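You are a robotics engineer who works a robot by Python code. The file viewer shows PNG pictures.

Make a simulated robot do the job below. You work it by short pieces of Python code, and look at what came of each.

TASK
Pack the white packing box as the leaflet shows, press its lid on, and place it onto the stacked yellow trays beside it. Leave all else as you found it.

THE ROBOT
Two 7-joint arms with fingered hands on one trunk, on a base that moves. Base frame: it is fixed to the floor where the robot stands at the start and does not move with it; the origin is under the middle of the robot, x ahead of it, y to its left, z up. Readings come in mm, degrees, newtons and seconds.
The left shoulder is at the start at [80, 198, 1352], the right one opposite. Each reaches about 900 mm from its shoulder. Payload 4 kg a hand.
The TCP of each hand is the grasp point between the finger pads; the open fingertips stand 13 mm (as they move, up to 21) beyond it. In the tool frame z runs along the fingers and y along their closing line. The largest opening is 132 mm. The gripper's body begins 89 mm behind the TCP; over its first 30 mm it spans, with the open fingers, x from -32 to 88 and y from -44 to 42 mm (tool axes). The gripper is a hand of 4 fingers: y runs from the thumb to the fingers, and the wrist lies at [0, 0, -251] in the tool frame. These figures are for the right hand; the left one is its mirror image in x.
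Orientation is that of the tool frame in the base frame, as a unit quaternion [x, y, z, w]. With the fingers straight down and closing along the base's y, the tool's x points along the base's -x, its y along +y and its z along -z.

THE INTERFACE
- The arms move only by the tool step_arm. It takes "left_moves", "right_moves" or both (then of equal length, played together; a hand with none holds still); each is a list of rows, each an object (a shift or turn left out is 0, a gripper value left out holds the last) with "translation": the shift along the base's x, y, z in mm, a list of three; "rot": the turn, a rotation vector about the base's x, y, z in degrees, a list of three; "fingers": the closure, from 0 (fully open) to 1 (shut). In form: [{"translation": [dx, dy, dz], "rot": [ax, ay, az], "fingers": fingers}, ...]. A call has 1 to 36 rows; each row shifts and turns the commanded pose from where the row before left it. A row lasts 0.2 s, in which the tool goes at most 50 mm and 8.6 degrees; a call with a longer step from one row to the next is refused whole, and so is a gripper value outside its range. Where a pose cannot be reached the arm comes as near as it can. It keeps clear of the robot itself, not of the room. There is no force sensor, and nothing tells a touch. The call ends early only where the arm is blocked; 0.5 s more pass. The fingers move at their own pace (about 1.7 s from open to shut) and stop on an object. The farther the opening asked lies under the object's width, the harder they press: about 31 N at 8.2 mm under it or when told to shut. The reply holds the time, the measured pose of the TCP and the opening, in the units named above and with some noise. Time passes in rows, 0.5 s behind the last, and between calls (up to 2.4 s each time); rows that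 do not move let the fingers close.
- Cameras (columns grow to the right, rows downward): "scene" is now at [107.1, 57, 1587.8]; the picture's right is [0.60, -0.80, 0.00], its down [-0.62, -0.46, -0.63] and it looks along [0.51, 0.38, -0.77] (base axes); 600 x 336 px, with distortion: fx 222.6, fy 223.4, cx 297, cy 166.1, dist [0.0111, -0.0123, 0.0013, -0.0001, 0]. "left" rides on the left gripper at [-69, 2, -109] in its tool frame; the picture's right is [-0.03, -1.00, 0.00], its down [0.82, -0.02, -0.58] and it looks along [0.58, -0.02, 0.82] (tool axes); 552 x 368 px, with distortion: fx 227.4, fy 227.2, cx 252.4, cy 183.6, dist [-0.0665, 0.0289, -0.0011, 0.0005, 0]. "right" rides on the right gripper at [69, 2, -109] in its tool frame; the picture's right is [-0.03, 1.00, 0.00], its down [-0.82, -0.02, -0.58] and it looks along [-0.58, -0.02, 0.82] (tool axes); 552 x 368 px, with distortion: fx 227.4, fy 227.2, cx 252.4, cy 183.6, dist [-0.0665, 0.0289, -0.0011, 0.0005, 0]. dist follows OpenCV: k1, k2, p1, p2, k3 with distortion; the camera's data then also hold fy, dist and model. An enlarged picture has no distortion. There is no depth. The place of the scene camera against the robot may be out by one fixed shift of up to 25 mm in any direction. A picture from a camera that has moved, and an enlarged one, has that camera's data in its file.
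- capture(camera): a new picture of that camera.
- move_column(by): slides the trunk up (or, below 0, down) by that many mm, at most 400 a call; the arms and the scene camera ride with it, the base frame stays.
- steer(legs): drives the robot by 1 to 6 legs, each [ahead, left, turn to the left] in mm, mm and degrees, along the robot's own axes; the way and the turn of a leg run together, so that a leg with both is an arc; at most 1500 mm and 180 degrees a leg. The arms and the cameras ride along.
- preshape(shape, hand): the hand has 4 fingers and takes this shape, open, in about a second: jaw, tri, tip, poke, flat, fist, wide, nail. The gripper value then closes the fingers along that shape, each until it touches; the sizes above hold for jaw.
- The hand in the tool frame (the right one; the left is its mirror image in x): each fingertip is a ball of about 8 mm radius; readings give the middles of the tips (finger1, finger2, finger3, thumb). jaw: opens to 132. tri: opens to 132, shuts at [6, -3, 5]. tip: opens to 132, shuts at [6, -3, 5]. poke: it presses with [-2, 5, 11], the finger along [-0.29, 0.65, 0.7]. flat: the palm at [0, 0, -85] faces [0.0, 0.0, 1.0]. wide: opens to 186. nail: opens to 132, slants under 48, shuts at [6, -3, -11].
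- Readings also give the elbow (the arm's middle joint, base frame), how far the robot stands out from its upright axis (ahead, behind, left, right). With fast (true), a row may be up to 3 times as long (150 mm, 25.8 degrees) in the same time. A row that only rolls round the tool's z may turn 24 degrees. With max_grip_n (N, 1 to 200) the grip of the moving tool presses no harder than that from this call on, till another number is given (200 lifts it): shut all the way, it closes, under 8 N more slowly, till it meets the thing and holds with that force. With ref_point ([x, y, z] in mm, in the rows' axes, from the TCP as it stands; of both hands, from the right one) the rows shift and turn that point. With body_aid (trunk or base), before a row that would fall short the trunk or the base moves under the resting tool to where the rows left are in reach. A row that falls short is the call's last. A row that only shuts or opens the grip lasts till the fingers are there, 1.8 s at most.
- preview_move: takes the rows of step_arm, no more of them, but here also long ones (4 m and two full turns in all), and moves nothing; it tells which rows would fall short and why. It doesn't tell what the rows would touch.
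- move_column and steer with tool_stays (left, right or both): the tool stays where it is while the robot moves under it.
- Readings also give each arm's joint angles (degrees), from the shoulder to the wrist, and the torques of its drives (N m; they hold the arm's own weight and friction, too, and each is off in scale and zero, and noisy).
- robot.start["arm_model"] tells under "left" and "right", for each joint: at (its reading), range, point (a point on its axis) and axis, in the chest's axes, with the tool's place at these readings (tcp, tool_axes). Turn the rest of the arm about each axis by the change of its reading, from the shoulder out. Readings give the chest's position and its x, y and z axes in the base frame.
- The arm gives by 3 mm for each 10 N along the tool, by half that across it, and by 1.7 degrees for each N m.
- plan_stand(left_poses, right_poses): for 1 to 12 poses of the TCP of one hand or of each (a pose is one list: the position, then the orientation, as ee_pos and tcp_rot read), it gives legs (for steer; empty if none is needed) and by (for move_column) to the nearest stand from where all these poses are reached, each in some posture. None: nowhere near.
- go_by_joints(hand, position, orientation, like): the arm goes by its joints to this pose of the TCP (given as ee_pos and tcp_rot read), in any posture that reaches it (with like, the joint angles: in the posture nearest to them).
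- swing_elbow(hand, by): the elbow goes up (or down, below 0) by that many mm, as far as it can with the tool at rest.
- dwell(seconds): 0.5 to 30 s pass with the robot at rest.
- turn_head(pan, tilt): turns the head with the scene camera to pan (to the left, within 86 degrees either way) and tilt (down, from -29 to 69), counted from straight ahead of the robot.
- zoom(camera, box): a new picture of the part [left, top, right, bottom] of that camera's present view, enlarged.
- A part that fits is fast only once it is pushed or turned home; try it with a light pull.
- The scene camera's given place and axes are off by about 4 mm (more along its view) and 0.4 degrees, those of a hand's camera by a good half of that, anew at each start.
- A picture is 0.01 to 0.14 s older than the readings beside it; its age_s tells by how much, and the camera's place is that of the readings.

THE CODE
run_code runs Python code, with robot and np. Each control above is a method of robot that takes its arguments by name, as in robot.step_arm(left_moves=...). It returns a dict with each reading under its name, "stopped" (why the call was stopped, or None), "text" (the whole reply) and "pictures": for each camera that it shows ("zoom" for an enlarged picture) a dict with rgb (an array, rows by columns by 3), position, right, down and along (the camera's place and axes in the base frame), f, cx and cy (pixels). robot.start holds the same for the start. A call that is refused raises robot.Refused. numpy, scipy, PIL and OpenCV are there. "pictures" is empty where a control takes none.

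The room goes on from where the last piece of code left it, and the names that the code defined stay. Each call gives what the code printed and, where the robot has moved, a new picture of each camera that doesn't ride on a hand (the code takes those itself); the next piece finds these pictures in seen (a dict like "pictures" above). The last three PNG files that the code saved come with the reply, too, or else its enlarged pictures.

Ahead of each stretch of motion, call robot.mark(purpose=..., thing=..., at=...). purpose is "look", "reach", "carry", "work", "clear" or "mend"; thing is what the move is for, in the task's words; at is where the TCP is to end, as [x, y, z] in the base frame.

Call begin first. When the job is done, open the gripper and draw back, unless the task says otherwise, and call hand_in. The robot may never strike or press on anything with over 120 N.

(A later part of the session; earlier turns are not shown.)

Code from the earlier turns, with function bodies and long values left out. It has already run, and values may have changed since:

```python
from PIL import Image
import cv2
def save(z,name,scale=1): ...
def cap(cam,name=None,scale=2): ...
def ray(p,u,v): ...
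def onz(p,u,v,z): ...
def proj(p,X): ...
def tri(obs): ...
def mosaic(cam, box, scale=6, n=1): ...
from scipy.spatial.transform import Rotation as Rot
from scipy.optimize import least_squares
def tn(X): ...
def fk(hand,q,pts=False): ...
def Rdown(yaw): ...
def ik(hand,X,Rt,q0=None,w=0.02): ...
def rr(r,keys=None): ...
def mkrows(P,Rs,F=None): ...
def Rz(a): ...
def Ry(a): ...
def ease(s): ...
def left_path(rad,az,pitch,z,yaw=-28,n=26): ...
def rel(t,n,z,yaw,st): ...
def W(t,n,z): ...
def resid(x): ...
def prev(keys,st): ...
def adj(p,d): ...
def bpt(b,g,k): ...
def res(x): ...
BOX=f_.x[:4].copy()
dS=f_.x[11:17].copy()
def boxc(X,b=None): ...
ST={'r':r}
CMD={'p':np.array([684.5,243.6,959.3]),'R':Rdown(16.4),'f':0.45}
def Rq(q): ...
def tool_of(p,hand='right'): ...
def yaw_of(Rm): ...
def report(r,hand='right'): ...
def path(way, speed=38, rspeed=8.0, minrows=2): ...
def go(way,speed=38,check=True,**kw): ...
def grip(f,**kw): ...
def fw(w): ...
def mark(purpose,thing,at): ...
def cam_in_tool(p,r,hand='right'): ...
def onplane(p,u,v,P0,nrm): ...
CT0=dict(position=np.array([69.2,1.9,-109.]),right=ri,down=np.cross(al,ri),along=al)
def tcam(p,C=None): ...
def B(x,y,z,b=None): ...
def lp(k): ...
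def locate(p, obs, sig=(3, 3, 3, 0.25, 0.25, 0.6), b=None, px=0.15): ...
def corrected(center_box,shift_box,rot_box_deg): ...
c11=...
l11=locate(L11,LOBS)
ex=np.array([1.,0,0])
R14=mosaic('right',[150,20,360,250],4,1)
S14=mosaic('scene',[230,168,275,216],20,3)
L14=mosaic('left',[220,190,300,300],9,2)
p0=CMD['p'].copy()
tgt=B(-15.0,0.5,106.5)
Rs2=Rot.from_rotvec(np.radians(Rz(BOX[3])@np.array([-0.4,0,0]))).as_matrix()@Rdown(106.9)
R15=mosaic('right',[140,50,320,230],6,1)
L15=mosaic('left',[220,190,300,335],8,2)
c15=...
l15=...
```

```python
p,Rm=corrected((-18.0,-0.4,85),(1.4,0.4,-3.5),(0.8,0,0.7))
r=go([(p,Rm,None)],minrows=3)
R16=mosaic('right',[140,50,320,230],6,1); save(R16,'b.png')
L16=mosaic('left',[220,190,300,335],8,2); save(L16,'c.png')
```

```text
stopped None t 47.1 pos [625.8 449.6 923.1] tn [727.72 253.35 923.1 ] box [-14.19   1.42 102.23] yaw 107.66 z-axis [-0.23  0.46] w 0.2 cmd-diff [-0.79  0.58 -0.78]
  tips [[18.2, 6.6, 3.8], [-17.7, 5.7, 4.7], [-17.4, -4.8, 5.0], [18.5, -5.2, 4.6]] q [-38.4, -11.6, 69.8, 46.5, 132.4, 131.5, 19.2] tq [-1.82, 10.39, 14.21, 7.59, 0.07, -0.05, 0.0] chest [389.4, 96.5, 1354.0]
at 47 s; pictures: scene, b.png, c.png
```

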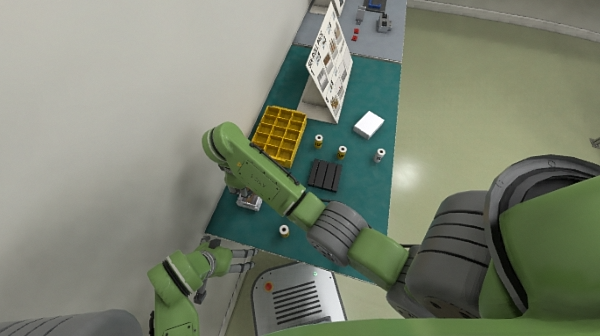

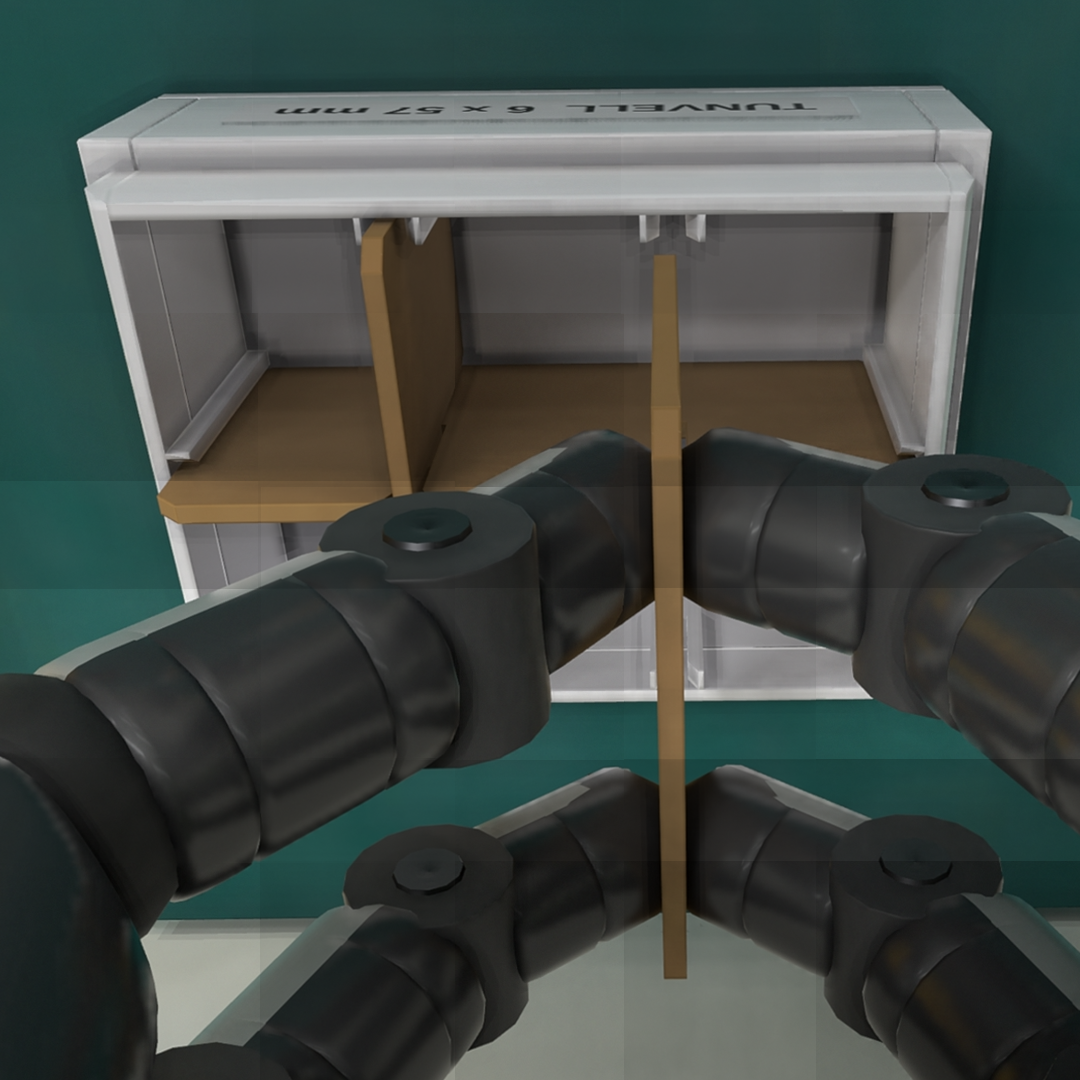

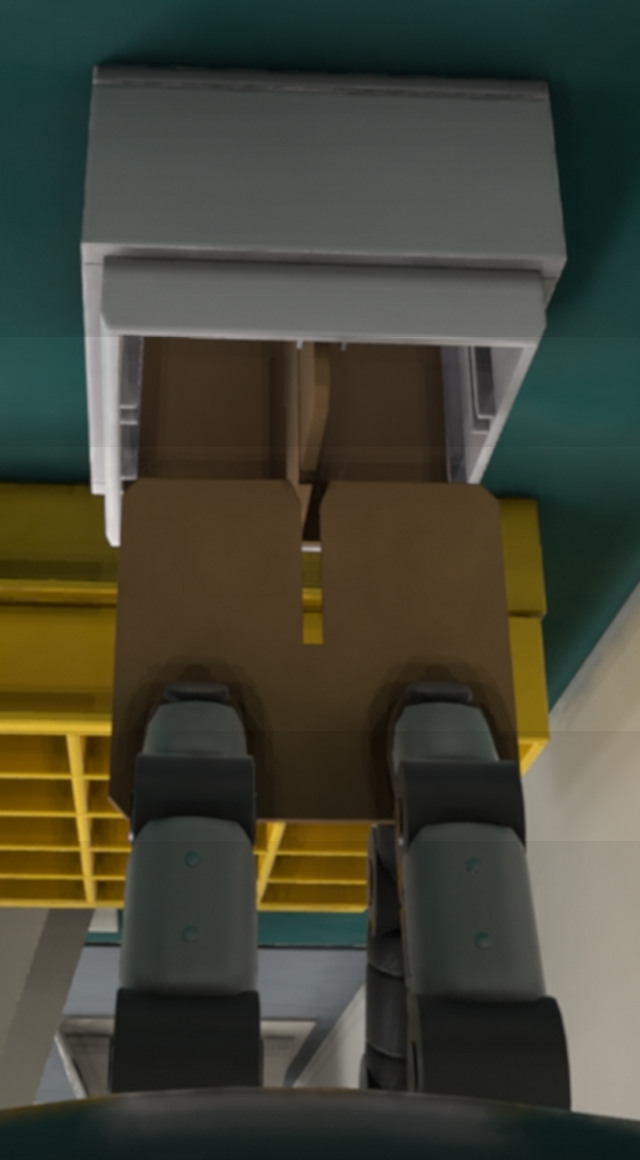

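```python
mark('work','second short divider',CMD['p']+[0,0,-54.3])
p0=CMD['p']+Rz(BOX[3])@np.array([-0.7,-0.2,0])
r=go([(p0+[0,0,-3],None,None),(p0+[0,0,-54.3],None,None)],speed=7)
R17=mosaic('right',[90,50,360,250],4,1); save(R17,'b.png')
L17=mosaic('left',[220,190,300,300],9,2); save(L17,'c.png')
```

```text
stopped None t 49.2 pos [624.6 449.  872. ] tn [726.4  253.11 872.  ] box [-15.51   1.21  51.13] yaw 107.57 z-axis [-0.17  0.55] w 0.2 cmd-diff [-1.38  0.38  2.42]
  tips [[18.2, 6.6, 3.8], [-17.7, 5.7, 4.7], [-17.4, -4.8, 5.0], [18.5, -5.2, 4.6]] q [-38.5, -9.6, 60.2, 48.3, 138.4, 121.7, 25.4] tq [-1.65, 8.82, 11.85, 5.82, 0.12, -0.02, 0.02] chest [389.3, 96.1, 1354.2]
at 49 s; pictures: scene, b.png, c.png
```

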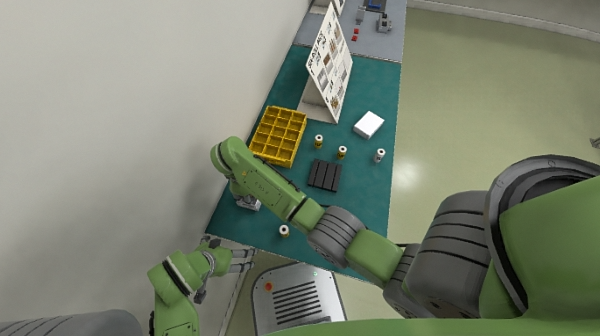

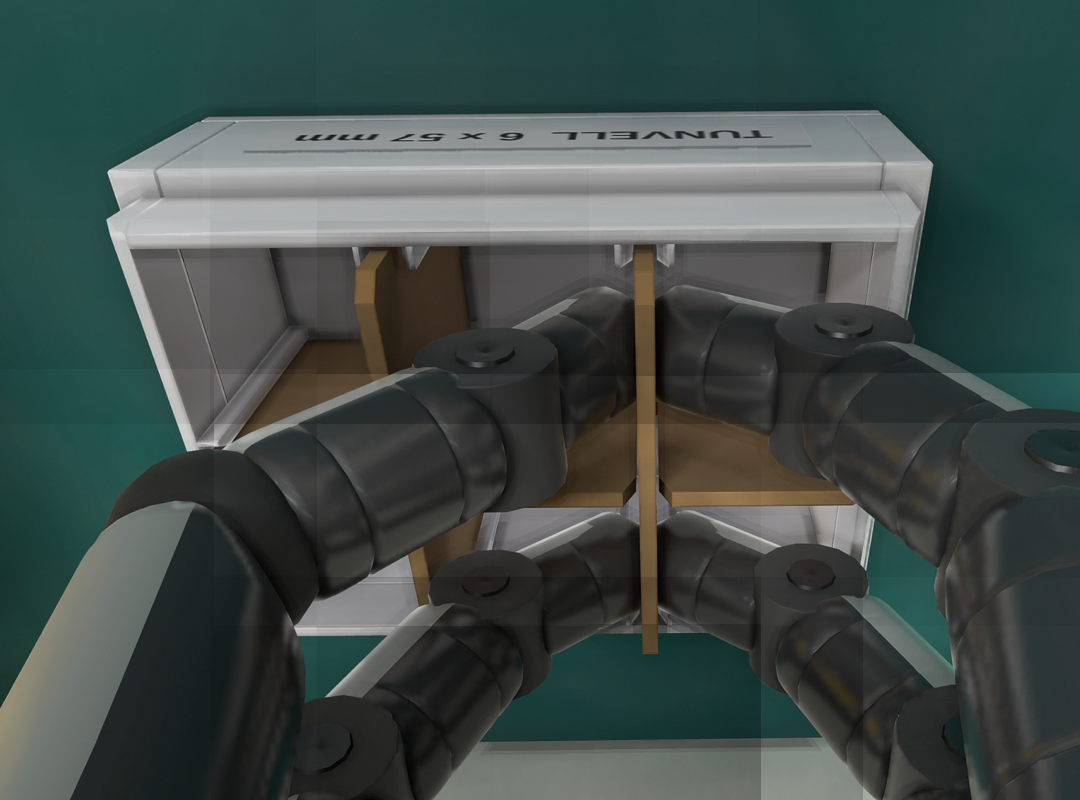

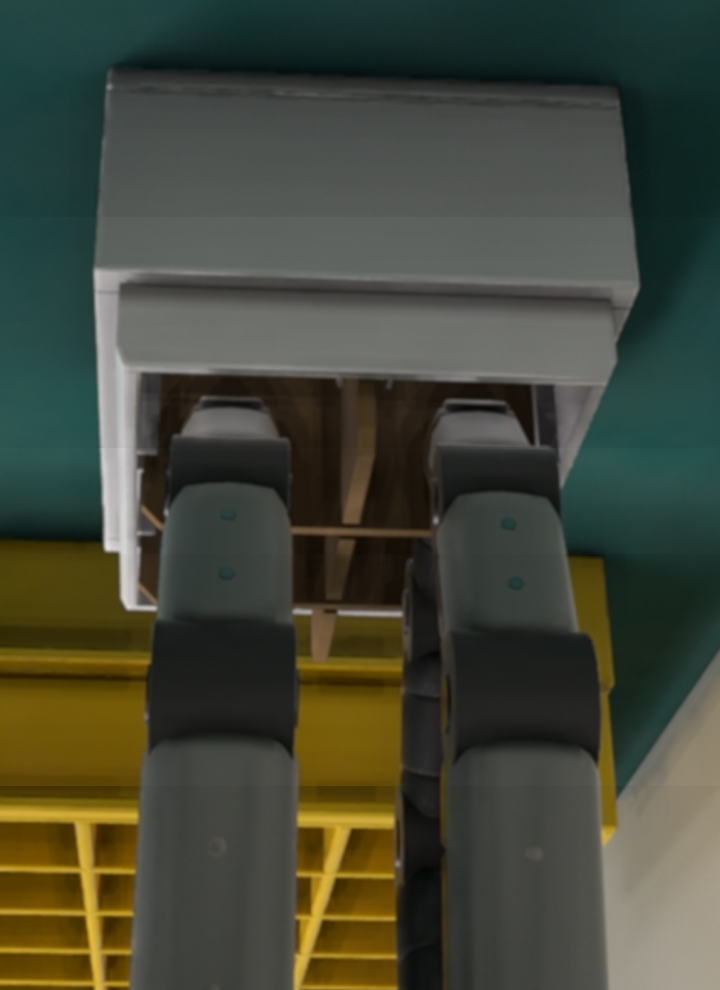

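```python
for nm,cc,ll,pts,xx in [('11',c11,l11,[(187,945),(447,951),(185,1017),(456,1022)],14-42),('15',c15,l15,[(195,883),(480,883),(196,960),(491,960)],-18-42)]:
    Y=[onplane(ll,u,v,[xx,0,0],ex) for u,v in pts]; print(nm,Y,'mid y',(Y[0][1]+Y[1][1])/2,'cam',cc['position'],cc['along']*100)
mark('clear','second short divider',CMD['p']+[0,0,30])
r=robot.step_arm(right_moves=[{'translation':[0,0,2.5],'fingers':fw(19)},{'fingers':fw(19)}]); CMD['p']=CMD['p']+[0,0,2.5]; CMD['f']=fw(19); report(r)
YR=107.3
tgt=W(619,-99,900); mark('reach','white roll',W(619,-99,876))
p0=CMD['p'].copy()
r=go([(p0+[0,0,26],None,None),(W(700,130,925),Rdown(YR),fw(44)),(W(630,-70,920),None,None),(tgt,None,None)],speed=30)
R18=mosaic('right',[170,70,340,240],6,1); save(R18,'b.png'); r18=r
S18=mosaic('scene',[230,168,275,216],20,3); save(S18,'a.png')
L18=mosaic('left',[220,190,300,300],9,2); save(L18,'c.png')
```

```text
11 [array([-28.  , -19.04, 126.32]), array([-28.  ,  16.8 , 126.75]), array([-28.  , -19.1 , 134.88]), array([-28.  ,  17.51, 135.22])] mid y -1.1165780521222661 cam [ 12.61 -67.71 217.42] [  0.46  57.8  -81.6 ]
15 [array([-60.  , -17.82, 124.27]), array([-60.  ,  17.74, 123.88]), array([-60.  , -17.49, 132.69]), array([-60.  ,  18.51, 132.35])] mid y -0.03961662057740867 cam [-19.38 -65.93 215.82] [  1.02  56.7  -82.36]
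stopped None t 50.1 pos [624.7 448.6 872.5] tn [726.38 252.7  872.5 ] box [-15.54   0.79  51.63] yaw 107.57 z-axis [-0.23  0.46] w 7.5 cmd-diff [-1.28 -0.02  0.42]
  tips [[18.1, 9.8, 4.1], [-18.7, 9.5, 5.4], [-18.0, -8.6, 4.6], [18.5, -8.4, 3.8]] q [-38.4, -9.7, 60.4, 48.3, 138.3, 122.0, 25.2] tq [-1.68, 10.91, 13.51, 7.11, -0.06, -0.09, 0.03] chest [389.2, 96.3, 1354.1]
stopped None t 54.5 pos [621.1  80.2 899. ] tn [618.3 -99.5 899. ] box [-128.7  -349.81   78.13] yaw 107.09 z-axis [-0.09  0.07] w 44.2 cmd-diff [-0.53 -0.68 -1.  ]
  tips [[17.4, 30.6, 4.9], [-18.1, 29.0, 5.7], [-18.7, -29.6, 5.1], [18.7, -29.6, 5.5]] q [-15.3, -67.4, 28.2, 139.5, 136.3, 125.0, 0.8] tq [-1.51, -4.86, 5.17, 6.58, -0.03, 0.0, -0.06] chest [388.1, 93.1, 1348.3]
at 54 s; pictures: scene, b.png, a.png, c.png
```

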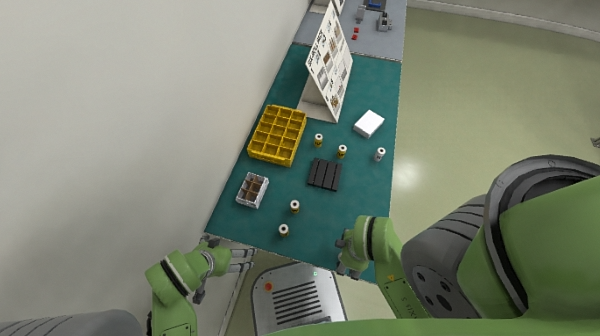

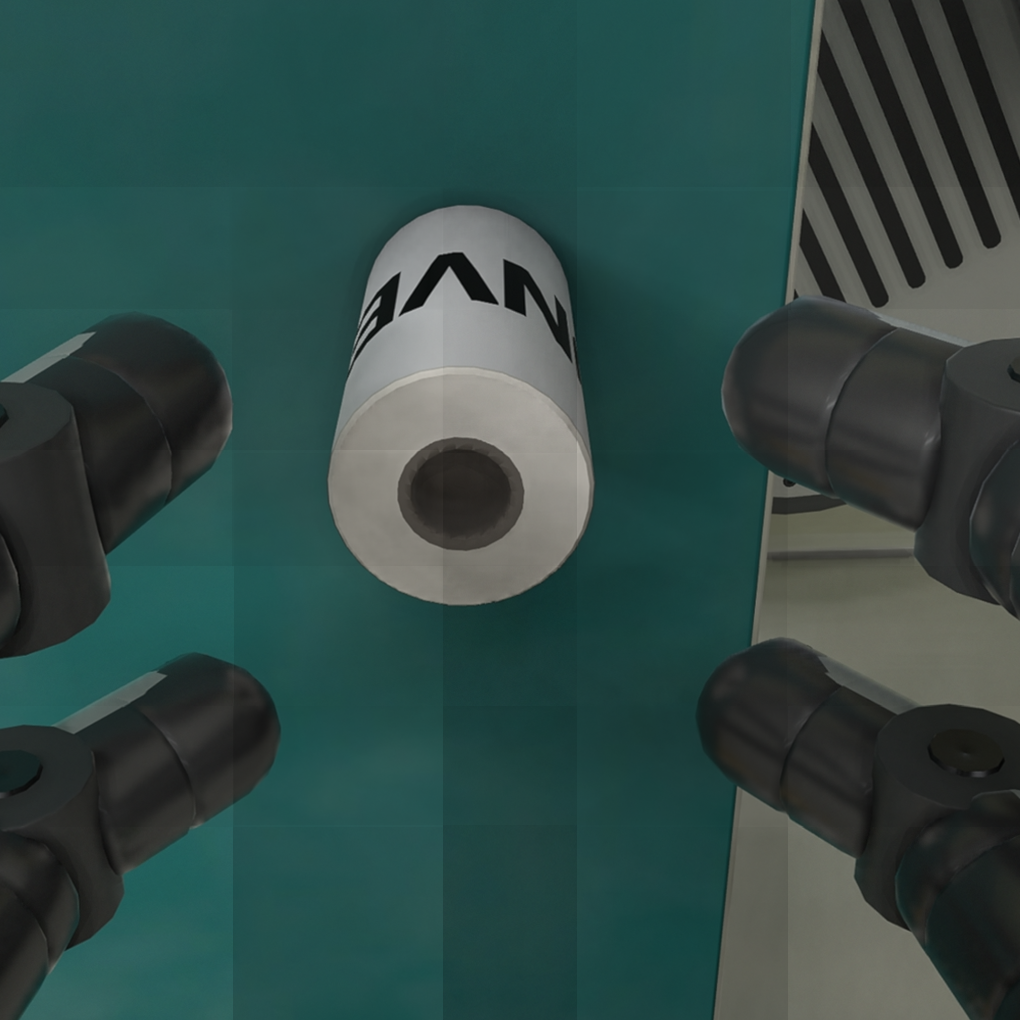

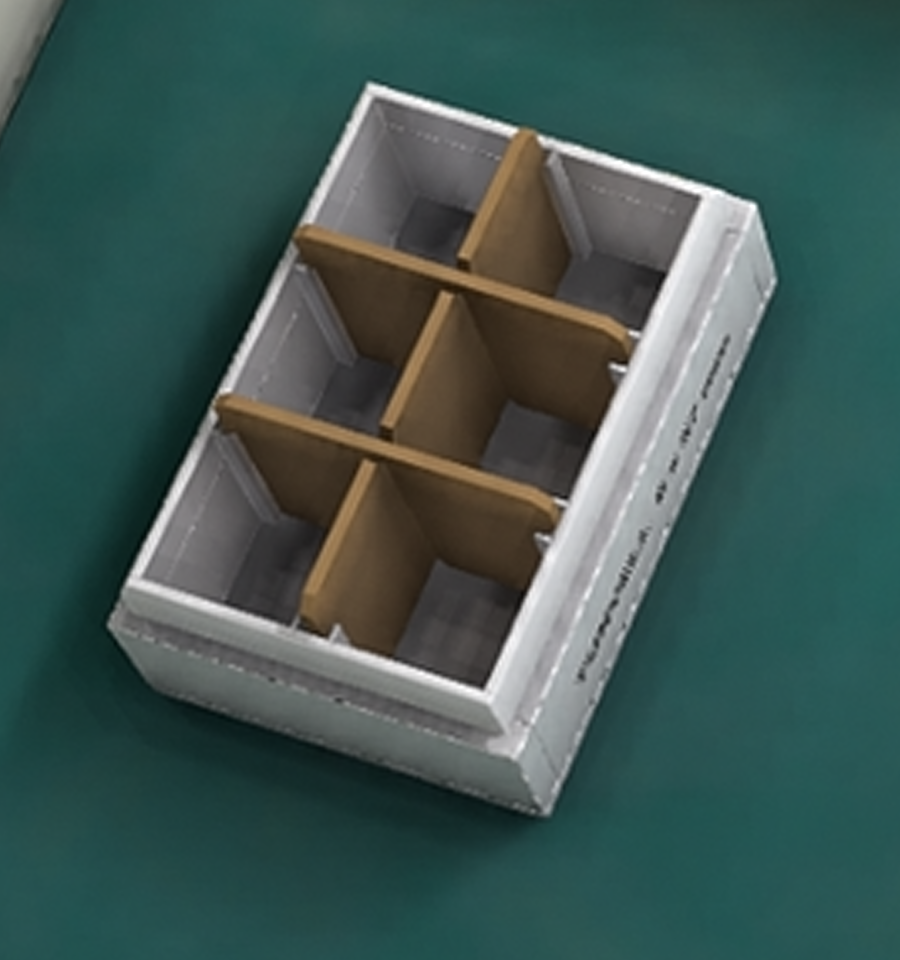

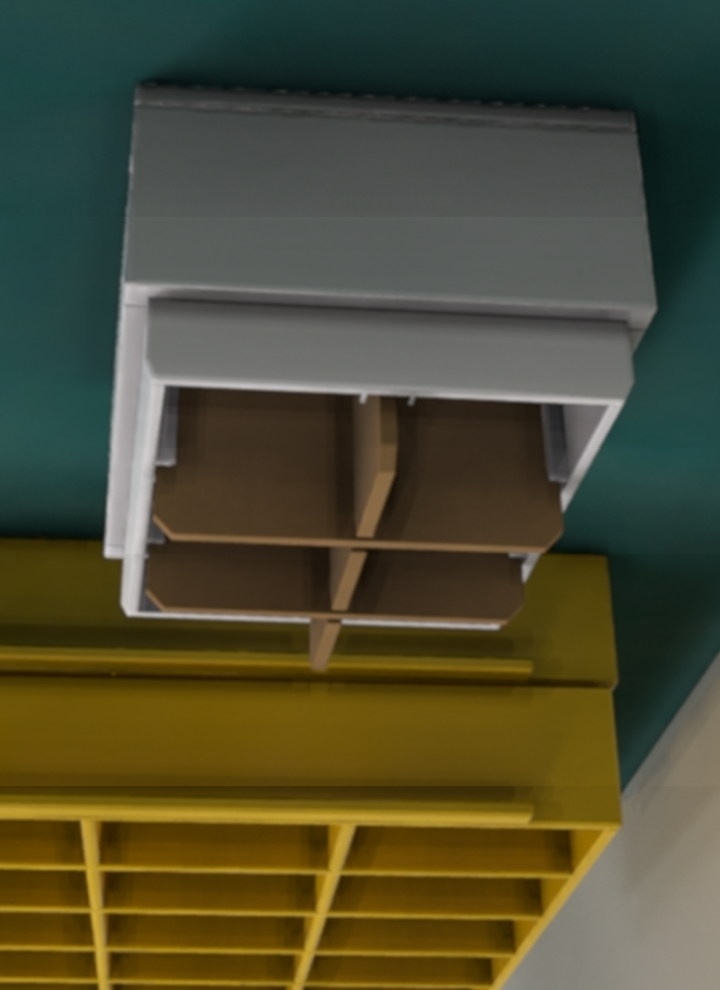

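```python
CT=dict(CT0,position=np.array([66.9,3.1,-108.7]))
def fitbox(views,b0=None):
    b0=BOX if b0 is None else b0
    def res(x):
        b=np.array([x[0],x[1],b0[2],x[2]]); out=[]
        for i,(p,obs,sg) in enumerate(views):
            d=x[3+6*i:9+6*i]; q=adj(p,d)
            for k,u,v in obs:
                X=b[:3]+Rz(b[3])@lp(k); out+=list((proj(q,X)[0]-(u,v))/p['f']*np.linalg.norm(X-p['position'])/0.25)
            out+=list(d/np.array(sg))
        return out
    f=least_squares(res,np.r_[b0[0],b0[1],b0[3],np.zeros(6*len(views))])
    b=np.array([f.x[0],f.x[1],b0[2],f.x[2]]); print('box',b,'moved',boxc(b[:3]),b[3]-BOX[3],'resid',np.abs(f.fun).max(),f.x[3:]); return b
dL=np.array([-0.7,-2.41,0.11,0.16,-0.02,0.14])
sg=[.8,.8,.8,.08,.08,.08]
b_old=fitbox([(adj(S14,dS),[(('in',1,1),359,139),(('in',1,-1),695,229),(('in',-1,-1),501,731),(('in',-1,1),152,634),(('sh',1,-1),749,236),(('sh',-1,-1),536,799),(('sh',-1,1),115,680),(('bo',-1,-1),563,857)],sg),
 (adj(L14,dL),[(('bo',-1,-1),110,70),(('bo',-1,1),619,86),(('sh',-1,-1),96,268),(('sh',-1,1),640,283),(('in',-1,-1),143,372),(('in',-1,1),594,382)],sg)])
b_new=fitbox([(adj(S18,dS),[(('in',1,1),374,94),(('in',1,-1),702,196),(('in',-1,-1),487,690),(('in',-1,1),146,578),(('sh',1,-1),755,204),(('sh',-1,-1),522,758),(('sh',-1,1),107,622),(('bo',-1,-1),548,816)],sg),
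 (adj(L18,dL),[(('bo',-1,-1),137,86),(('bo',-1,1),634,113),(('sh',-1,-1),124,283),(('sh',-1,1),657,310),(('in',-1,-1),166,386),(('in',-1,1),607,403)],sg)])
c=tcam(R18); zt=899.5-878
ez=np.array([0,0,1.])
for z in (zt-2,zt,zt+2): print(z,'centre',onplane(c,461,493,[0,0,z],ez),'core',np.linalg.norm(onplane(c,398,493,[0,0,z],ez)-onplane(c,524,493,[0,0,z],ez)),'dia',np.linalg.norm(onplane(c,329,486,[0,0,z+1],ez)-onplane(c,594,486,[0,0,z+1],ez)),'near top',onplane(c,463,366,[0,0,z+1],ez),'near bottom',onplane(c,465,205,[0,0,z+56],ez))
```

```text
box [641.19 452.27 820.87  16.62] moved [ 1.3  -0.61  0.  ] -0.7060537850471391 resid 1.6852709684992786 [ 0.34  0.15 -0.06 -0.04 -0.04  0.01 -0.35 -0.16 -0.36  0.03  0.04 -0.02]
box [645.58 455.   820.87  14.28] moved [6.3  0.69 0.  ] -3.0441667492137565 resid 2.338460581627706 [-0.07 -0.08  0.81 -0.04 -0.01  0.01  0.05  0.07 -0.29 -0.    0.01 -0.01]
19.5 centre [ 0.62 -2.16 19.5 ] core 13.20739473214603 dia 27.90195254920378 near top [14.2  -1.44 20.5 ] near bottom [14.22 -2.23 75.5 ]
21.5 centre [-0.42 -2.24 21.5 ] core 13.413438331711488 dia 28.33387131931529 near top [13.39 -1.51 22.5 ] near bottom [13.64 -2.29 77.5 ]
23.5 centre [-1.45 -2.33 23.5 ] core 13.61948193127695 dia 28.76579008942681 near top [12.57 -1.58 24.5 ] near bottom [13.07 -2.35 79.5 ]
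at 54 s; pictures: none, as the robot has not moved
```

```python
BOX0=BOX.copy(); BOX=b_new.copy()
def core(p,guess,zt,cam=None,show=None):
    # top view of the plane z=zt (tool or box frame) and a circle fit of the roll's dark core
    c=tcam(p) if cam is None else cam; s=10; h=22
    gx,gy=np.meshgrid(np.arange(-h,h,1/s)+guess[0],np.arange(-h,h,1/s)+guess[1])
    uv=proj(c,np.stack([gx.ravel(),gy.ravel(),np.full(gx.size,zt)],1)).astype(np.float32).reshape(gx.shape+(2,))
    im=cv2.remap(p['rgb'],uv[...,0],uv[...,1],cv2.INTER_LINEAR)
    g=cv2.GaussianBlur(im.min(2).astype(np.float32),(0,0),1.2)
    ctr=np.array([h*s,h*s],float)
    for it in range(3):
        pts=[]
        for a in np.linspace(0,2*np.pi,72,endpoint=False):
            rr_=np.arange(5.6 if it else 2,8.2 if it else 11.5,0.05)*s
            v=cv2.remap(g,(ctr[0]+rr_*np.cos(a)).astype(np.float32)[None],(ctr[1]+rr_*np.sin(a)).astype(np.float32)[None],cv2.INTER_LINEAR)[0]
            k=np.argmax(np.gradient(v)); pts.append(ctr+rr_[k]*np.array([np.cos(a),np.sin(a)]))
        pts=np.array(pts); f=least_squares(lambda x:np.linalg.norm(pts-x[:2],axis=1)-x[2],np.r_[ctr,6.6*s],loss='cauchy',f_scale=1.5); ctr=f.x[:2]
    if show:
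        im2=im.copy(); cv2.circle(im2,tuple(int(v) for v in ctr),int(f.x[2]),(255,0,0),1); cv2.circle(im2,tuple(int(v) for v in ctr),140,(255,0,0),1); Image.fromarray(im2).save(show)
    X=np.r_[ctr/s-h+np.array(guess[:2]),zt]; return X,2*f.x[2]/s,np.median(np.abs(f.fun))/s
print(core(R18,(0,-2),20.0))
d=CMD['R']@np.array([0.3,-2.2,0]); p0=CMD['p']+d
r=go([(p0+[0,0,-6],None,None),(p0+[0,0,-22.2],None,None)],speed=8)
R19=mosaic('right',[170,70,340,240],6,1); print(core(R19,(0,0),-2.2,show='a.png'))
save(R19,'b.png')
```

```text
(array([ 0.12, -2.25, 20.  ]), np.float64(13.32518765114753), np.float64(0.017321399276701045))
stopped None t 55.6 pos [623.9  80.8 877.3] tn [621.16 -99.72 877.3 ] box [-113.34 -357.29   56.43] yaw 107.09 z-axis [-0.09  0.07] w 44.2 cmd-diff [ 0.08 -0.45 -0.5 ]
  tips [[17.4, 30.6, 4.9], [-18.1, 29.0, 5.7], [-18.7, -29.6, 5.1], [18.7, -29.6, 5.5]] q [-13.5, -65.1, 25.2, 137.1, 139.2, 120.1, 1.9] tq [-1.44, -5.19, 4.55, 6.82, 0.13, -0.04, -0.03] chest [388.2, 93.1, 1348.3]
(array([-0.13,  0.54, -2.2 ]), np.float64(13.227268822180813), np.float64(0.016369665313299465))
at 56 s; pictures: scene, a.png, b.png
```

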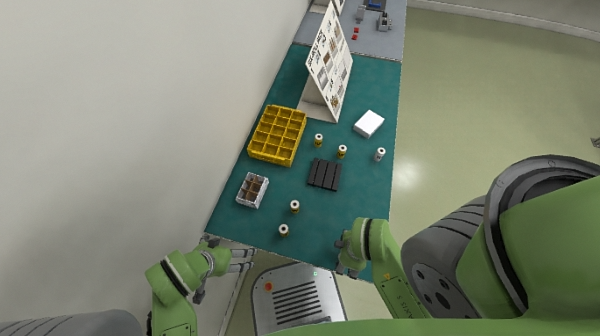

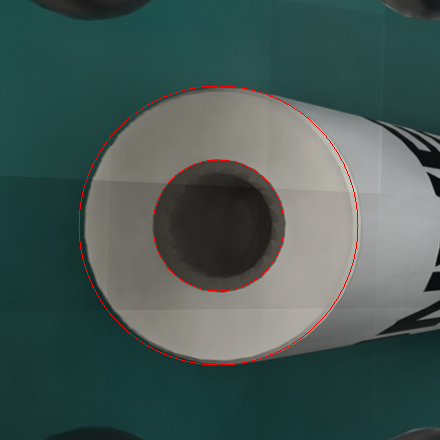

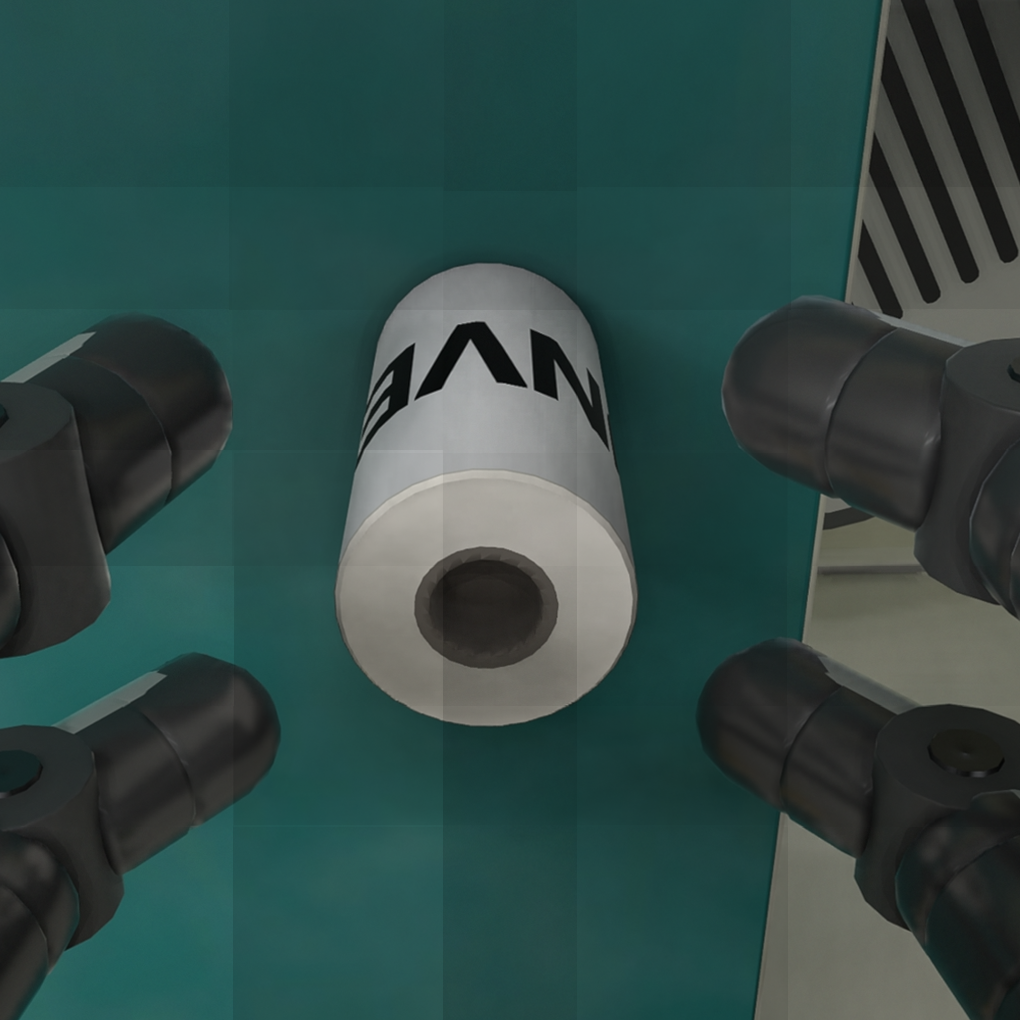

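```python
r=grip(1.0,max_grip_n=10)
R20=mosaic('right',[170,70,340,240],6,1); print(core(R20,(0,0),-2.2))
save(R20,'b.png')
```

```text
stopped None t 57.5 pos [623.8  80.7 877.6] tn [621.03 -99.79 877.6 ] box [-113.46 -357.36   56.73] yaw 107.09 z-axis [-0.09  0.07] w 2.6 cmd-diff [-0.02 -0.55 -0.2 ]
  tips [[17.7, 9.5, 5.9], [-18.9, 6.7, 6.3], [-18.2, -8.6, 5.8], [18.2, -13.0, 5.9]] q [-13.5, -65.1, 25.2, 137.1, 139.2, 120.1, 1.9] tq [-0.94, -5.14, 4.14, 6.85, 0.11, -0.05, 0.04] chest [388.1, 93.2, 1348.3]
(array([ 1.77, -1.36, -2.2 ]), np.float64(13.284200393089819), np.float64(0.04172430477220175))
at 57 s; pictures: scene, b.png
```

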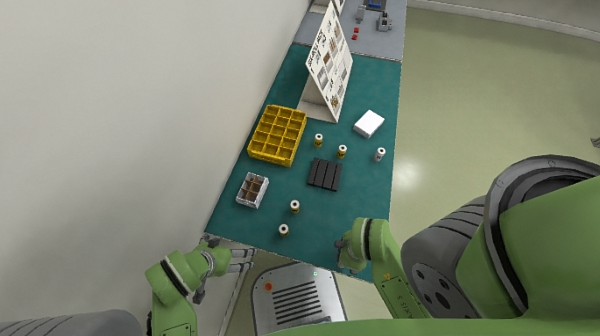

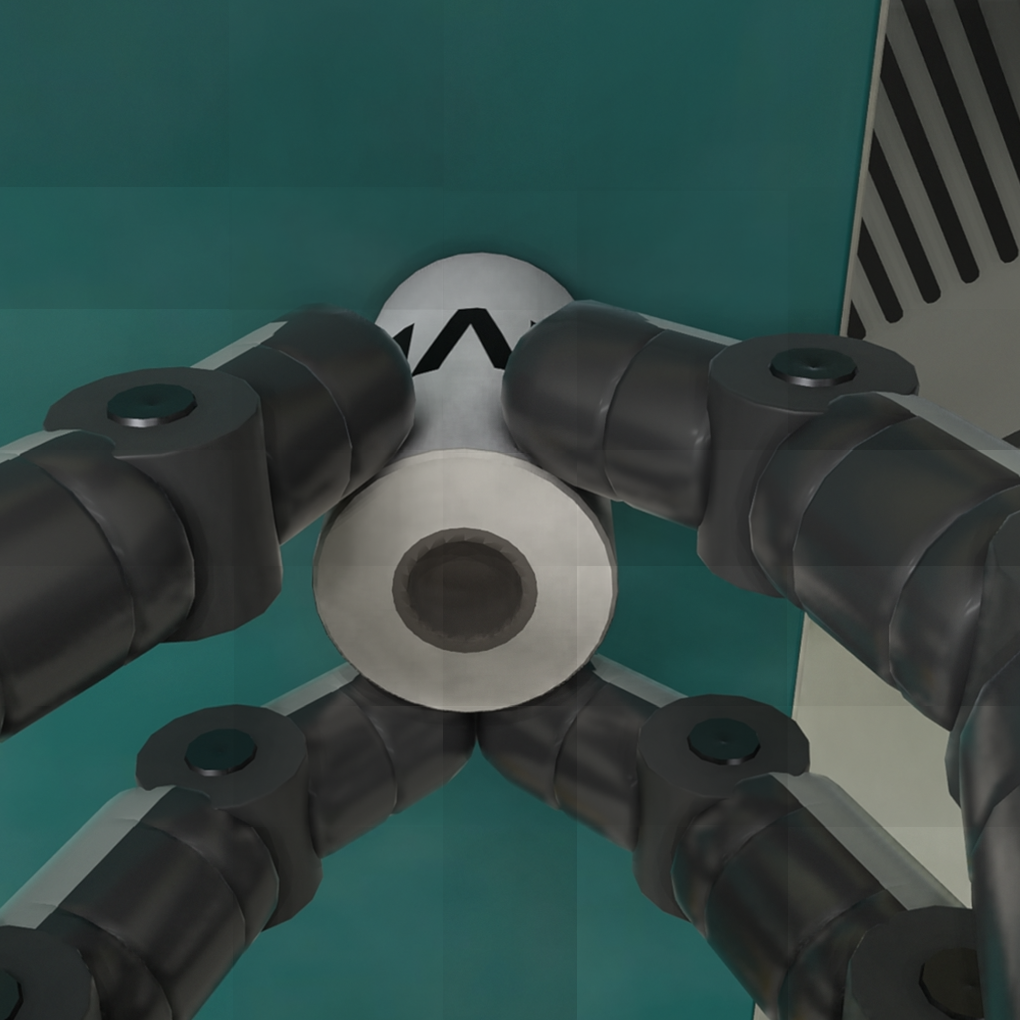

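```python
CELL={'w1':(-32.8,-16.4),'w2':(32.8,16.4),'a':(-32.8,16.4),'b':(0,16.4),'c':(0,-16.4),'d':(32.8,-16.4)}
OFF=np.array([0.8,0.3,0])   # command minus achieved, box axes, seen at the dividers
def over(cell,inhand,z):
    Rm=Rdown(BOX[3]+90)
    return B(cell[0]+OFF[0],cell[1]+OFF[1],z)-Rm@np.array([inhand[0],inhand[1],0]),Rm
tgt,Rm=over(CELL['w1'],(1.5,-1.0),114)
mark('carry','white roll',tgt+[0,0,-44])
p0=CMD['p'].copy()
r=go([(p0+[0,0,22],None,None),(p0+W(22,70,66),None,None),(tgt+W(-8,-40,12),Rm,None),(tgt,Rm,None)],speed=28)
R21=mosaic('right',[120,50,340,240],5,1); save(R21,'b.png'); print(core(R21,(1,-1),-2.2))
L21=mosaic('left',[220,190,300,335],8,2); save(L21,'c.png')
```

```text
stopped None t 61.7 pos [616.4 433.8 934.4] tn [714.22 240.87 934.4 ] box [-33.51 -13.35 113.53] yaw 104.22 z-axis [-0.25  0.05] w 1.0 cmd-diff [-0.8   1.09 -0.47]
  tips [[17.6, 5.7, 4.2], [-17.8, 2.7, 4.4], [-17.8, -8.2, 5.0], [20.5, -7.7, 4.2]] q [-39.3, -10.9, 61.4, 61.2, 122.1, 145.6, 13.5] tq [-1.89, 9.75, 13.88, 6.9, -0.03, 0.1, 0.0] chest [387.7, 95.6, 1350.3]
(array([ 0.5 , -3.01, -2.2 ]), np.float64(13.371438506037359), np.float64(0.031466288343798964))
at 62 s; pictures: scene, b.png, c.png
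```

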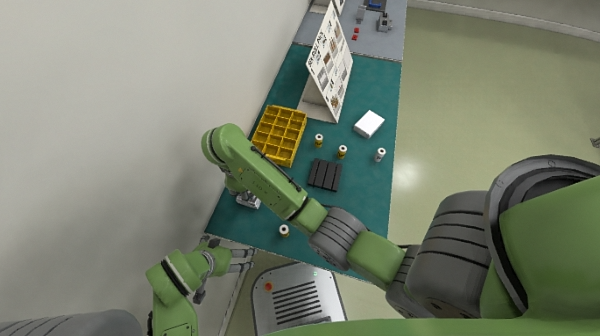

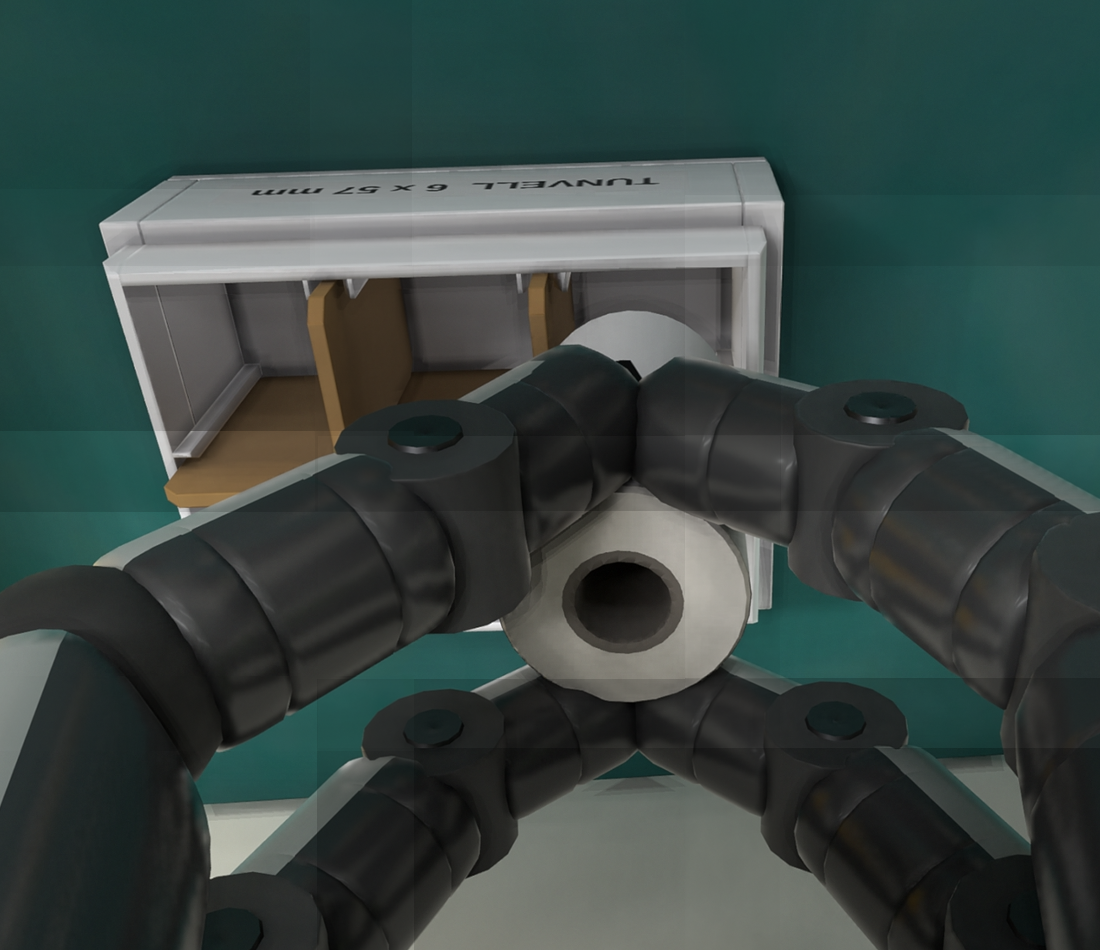

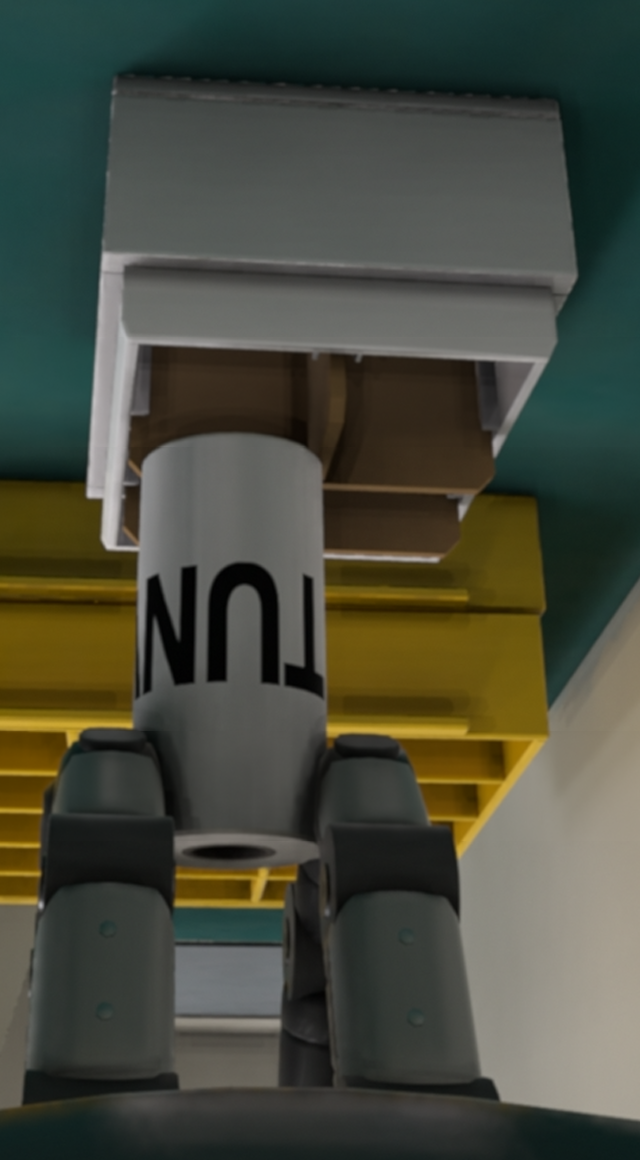

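```python
RR_=14.0
def fitroll(c,l,corepic,arcR,sideL,arcL,z0,guess):
    # axis through top centre (x,y,z) and bottom centre, in box coordinates
    X,dia,_=core(corepic,guess,z0,cam=c); uvc=proj(c,X)[0]
    def res(x):
        top=x[:3]; a=np.array([x[3],x[4],1.]); a/=np.linalg.norm(a); bot=top-56.2*a; out=[]
        o,d=ray(c,*uvc); out+=list(np.cross(top-o,d)*2)
        out.append(((c['position'][2]-top[2])/(c['position'][2]-z0)*dia-13.27)*4)
        for cam,pts in ((c,arcR),(l,arcL)):
            for u,v in pts: out.append(np.linalg.norm(onplane(cam,u,v,bot,a)-bot)-RR_)
        for u,v in sideL:
            o,d=ray(l,u,v); n=np.cross(d,a); n/=np.linalg.norm(n); out.append(abs((o-top)@n)-RR_)
        return out
    f=least_squares(res,np.r_[X,0,0]); top=f.x[:3]; a=np.array([f.x[3],f.x[4],1.]); a/=np.linalg.norm(a)
    print('top',top,'bottom',top-57*a,'tilt',np.degrees(a[:2]),'resid',np.abs(f.fun).max()); return top,top-57*a
c21=locate(R21,[(('sh',1,-1),99,223),(('sh',-1,-1),783,201),(('bo',1,-1),172,176),(('bo',-1,-1),765,156),(('in',1,-1),124,286),(('in',-1,-1),746,265),(('sh',-1,1),772,608)])
l21=locate(L21,[(('bo',-1,-1),114,75),(('bo',-1,1),557,99),(('sh',-1,-1),102,251),(('sh',-1,1),578,276),(('in',-1,-1),139,344),(('in',-1,1),532,359),(('sh',1,-1),86,496)])
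top,bot=fitroll(c21,l21,R21,[(566,339),(636,310),(710,343)],[(140,490),(323,490),(134,720),(328,720)],[(232,433)],116,(-30,-15))
print('dividers',[onz(c21,u,v,54.3) for u,v in [(536,318),(316,327)]],[onplane(l21,u,v,[-18,0,0],ex) for u,v in [(400,489),(322,484)]])
```

```text
cam adj [ 0.12  0.58  0.57 -0.13 -0.06 -0.24] max resid mm 0.22
cam adj [-0.07 -1.42 -0.89  0.16 -0.03  0.04] max resid mm 0.37
top [-29.66 -14.47 113.93] bottom [-30.78 -15.35  56.95] tilt [1.13 0.88] resid 1.1693957852805497
dividers [array([-16.06, -27.45,  54.3 ]), array([ 16.76, -27.17,  54.3 ])] [array([-18.  ,  14.28,  55.8 ]), array([-18.  ,   1.09,  55.47])]
at 62 s; pictures: none, as the robot has not moved
```

```python
def insert(top,bot,cell,zend,gain=1.0):
    a=top-bot; a/=np.linalg.norm(a)
    p,Rm=corrected(bot,((cell[0]-bot[0])*gain,(cell[1]-bot[1])*gain,-0.5),(np.degrees(a[1]),-np.degrees(a[0]),0))
    rows1,end=path([(p,Rm,None)],minrows=2); CMD['p'],CMD['R'],_=end
    pe=p.copy(); pe[2]=BOX[2]+zend
    rows2,end=path([(pe,None,None)],speed=8)
    r=robot.step_arm(right_moves=rows1+rows2); CMD['p'],CMD['R'],_=end; ST['r']=r; report(r); return r
r=insert(top,bot,CELL['w1'],69)
R22=mosaic('right',[90,50,360,250],4,1); save(R22,'b.png')
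L22=mosaic('left',[220,190,300,300],9,2); save(L22,'c.png')
```

```text
stopped None t 63.9 pos [613.5 430.7 891.3] tn [710.56 238.72 891.3 ] box [-37.09 -15.64  70.43] yaw 104.21 z-axis [0.52 1.05] w 0.6 cmd-diff [-1.14  0.63  1.43]
  tips [[17.6, 5.7, 4.2], [-17.8, 2.7, 4.4], [-17.8, -8.2, 5.0], [20.5, -7.7, 4.2]] q [-40.2, -10.3, 51.9, 66.2, 128.7, 135.7, 21.4] tq [-1.25, 9.07, 12.48, 6.86, -0.07, -0.36, 0.09] chest [387.5, 95.3, 1350.2]
at 64 s; pictures: scene, b.png, c.png
```

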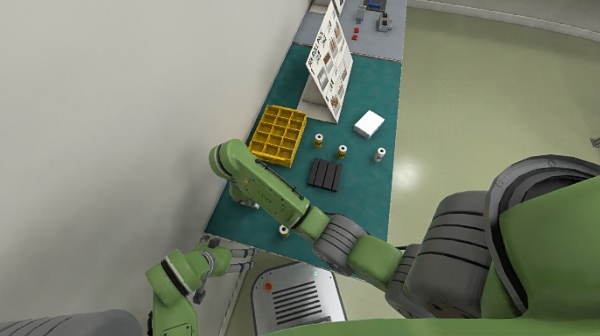

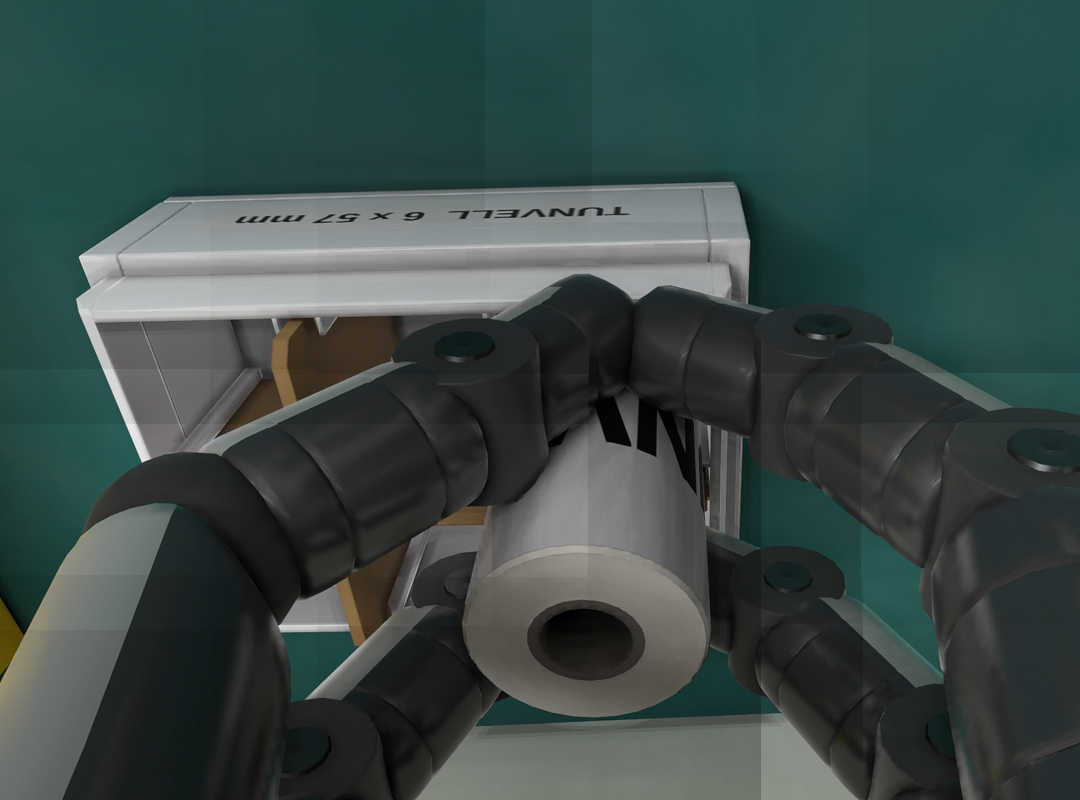

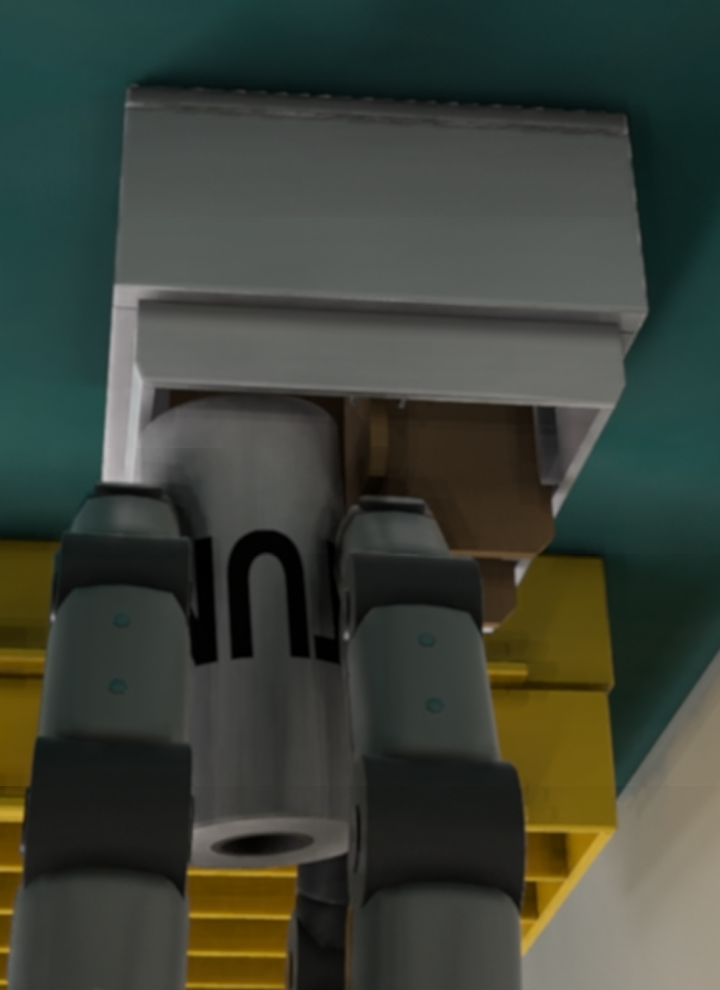

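```python
L22b=mosaic('left',[220,190,300,300],12,3); save(L22b,'c.png')
S22=mosaic('scene',[225,180,275,220],20,3); save(S22,'a.png')
c22=locate(R22,[(('sh',1,-1),79,257),(('sh',-1,-1),750,239),(('bo',1,-1),165,201),(('bo',-1,-1),734,182),(('in',1,-1),97,322)],sig=(3,3,3,.8,.8,1))
l22=locate(L22,[(('bo',-1,-1),128,85),(('bo',-1,1),626,115),(('sh',-1,-1),114,285),(('sh',-1,1),648,314),(('in',-1,-1),156,388),(('in',-1,1),597,407)],sig=(3,3,3,.8,.8,1))
X,e=tri([(c22,586,640),(l22,263,844)]); print(X,e)
print(core(R22,X[:2],X[2],cam=c22))
top,bot=fitroll(c22,l22,R22,[],[(138,455),(343,450),(350,750),(192,780)],[(250,395),(180,406),(310,404)],X[2],X[:2])
print(c22['position'])
```

```text
cam adj [ 3.    2.73  1.64 -0.71  1.15 -0.08] max resid mm 0.29
cam adj [-1.62 -0.55 -2.4  -0.07 -0.4  -0.01] max resid mm 0.28
[-29.62 -13.64 100.53] [0.3, 0.3]
(array([-29.55, -13.08, 100.53]), np.float64(13.05947100034912), np.float64(0.22093554651265493))
top [-29.36 -11.9   99.27] bottom [-28.63 -18.67  42.68] tilt [-0.73  6.8 ] resid 3.3731197651070435
[-38.32 -84.26 179.47]
at 64 s; pictures: c.png, a.png
```

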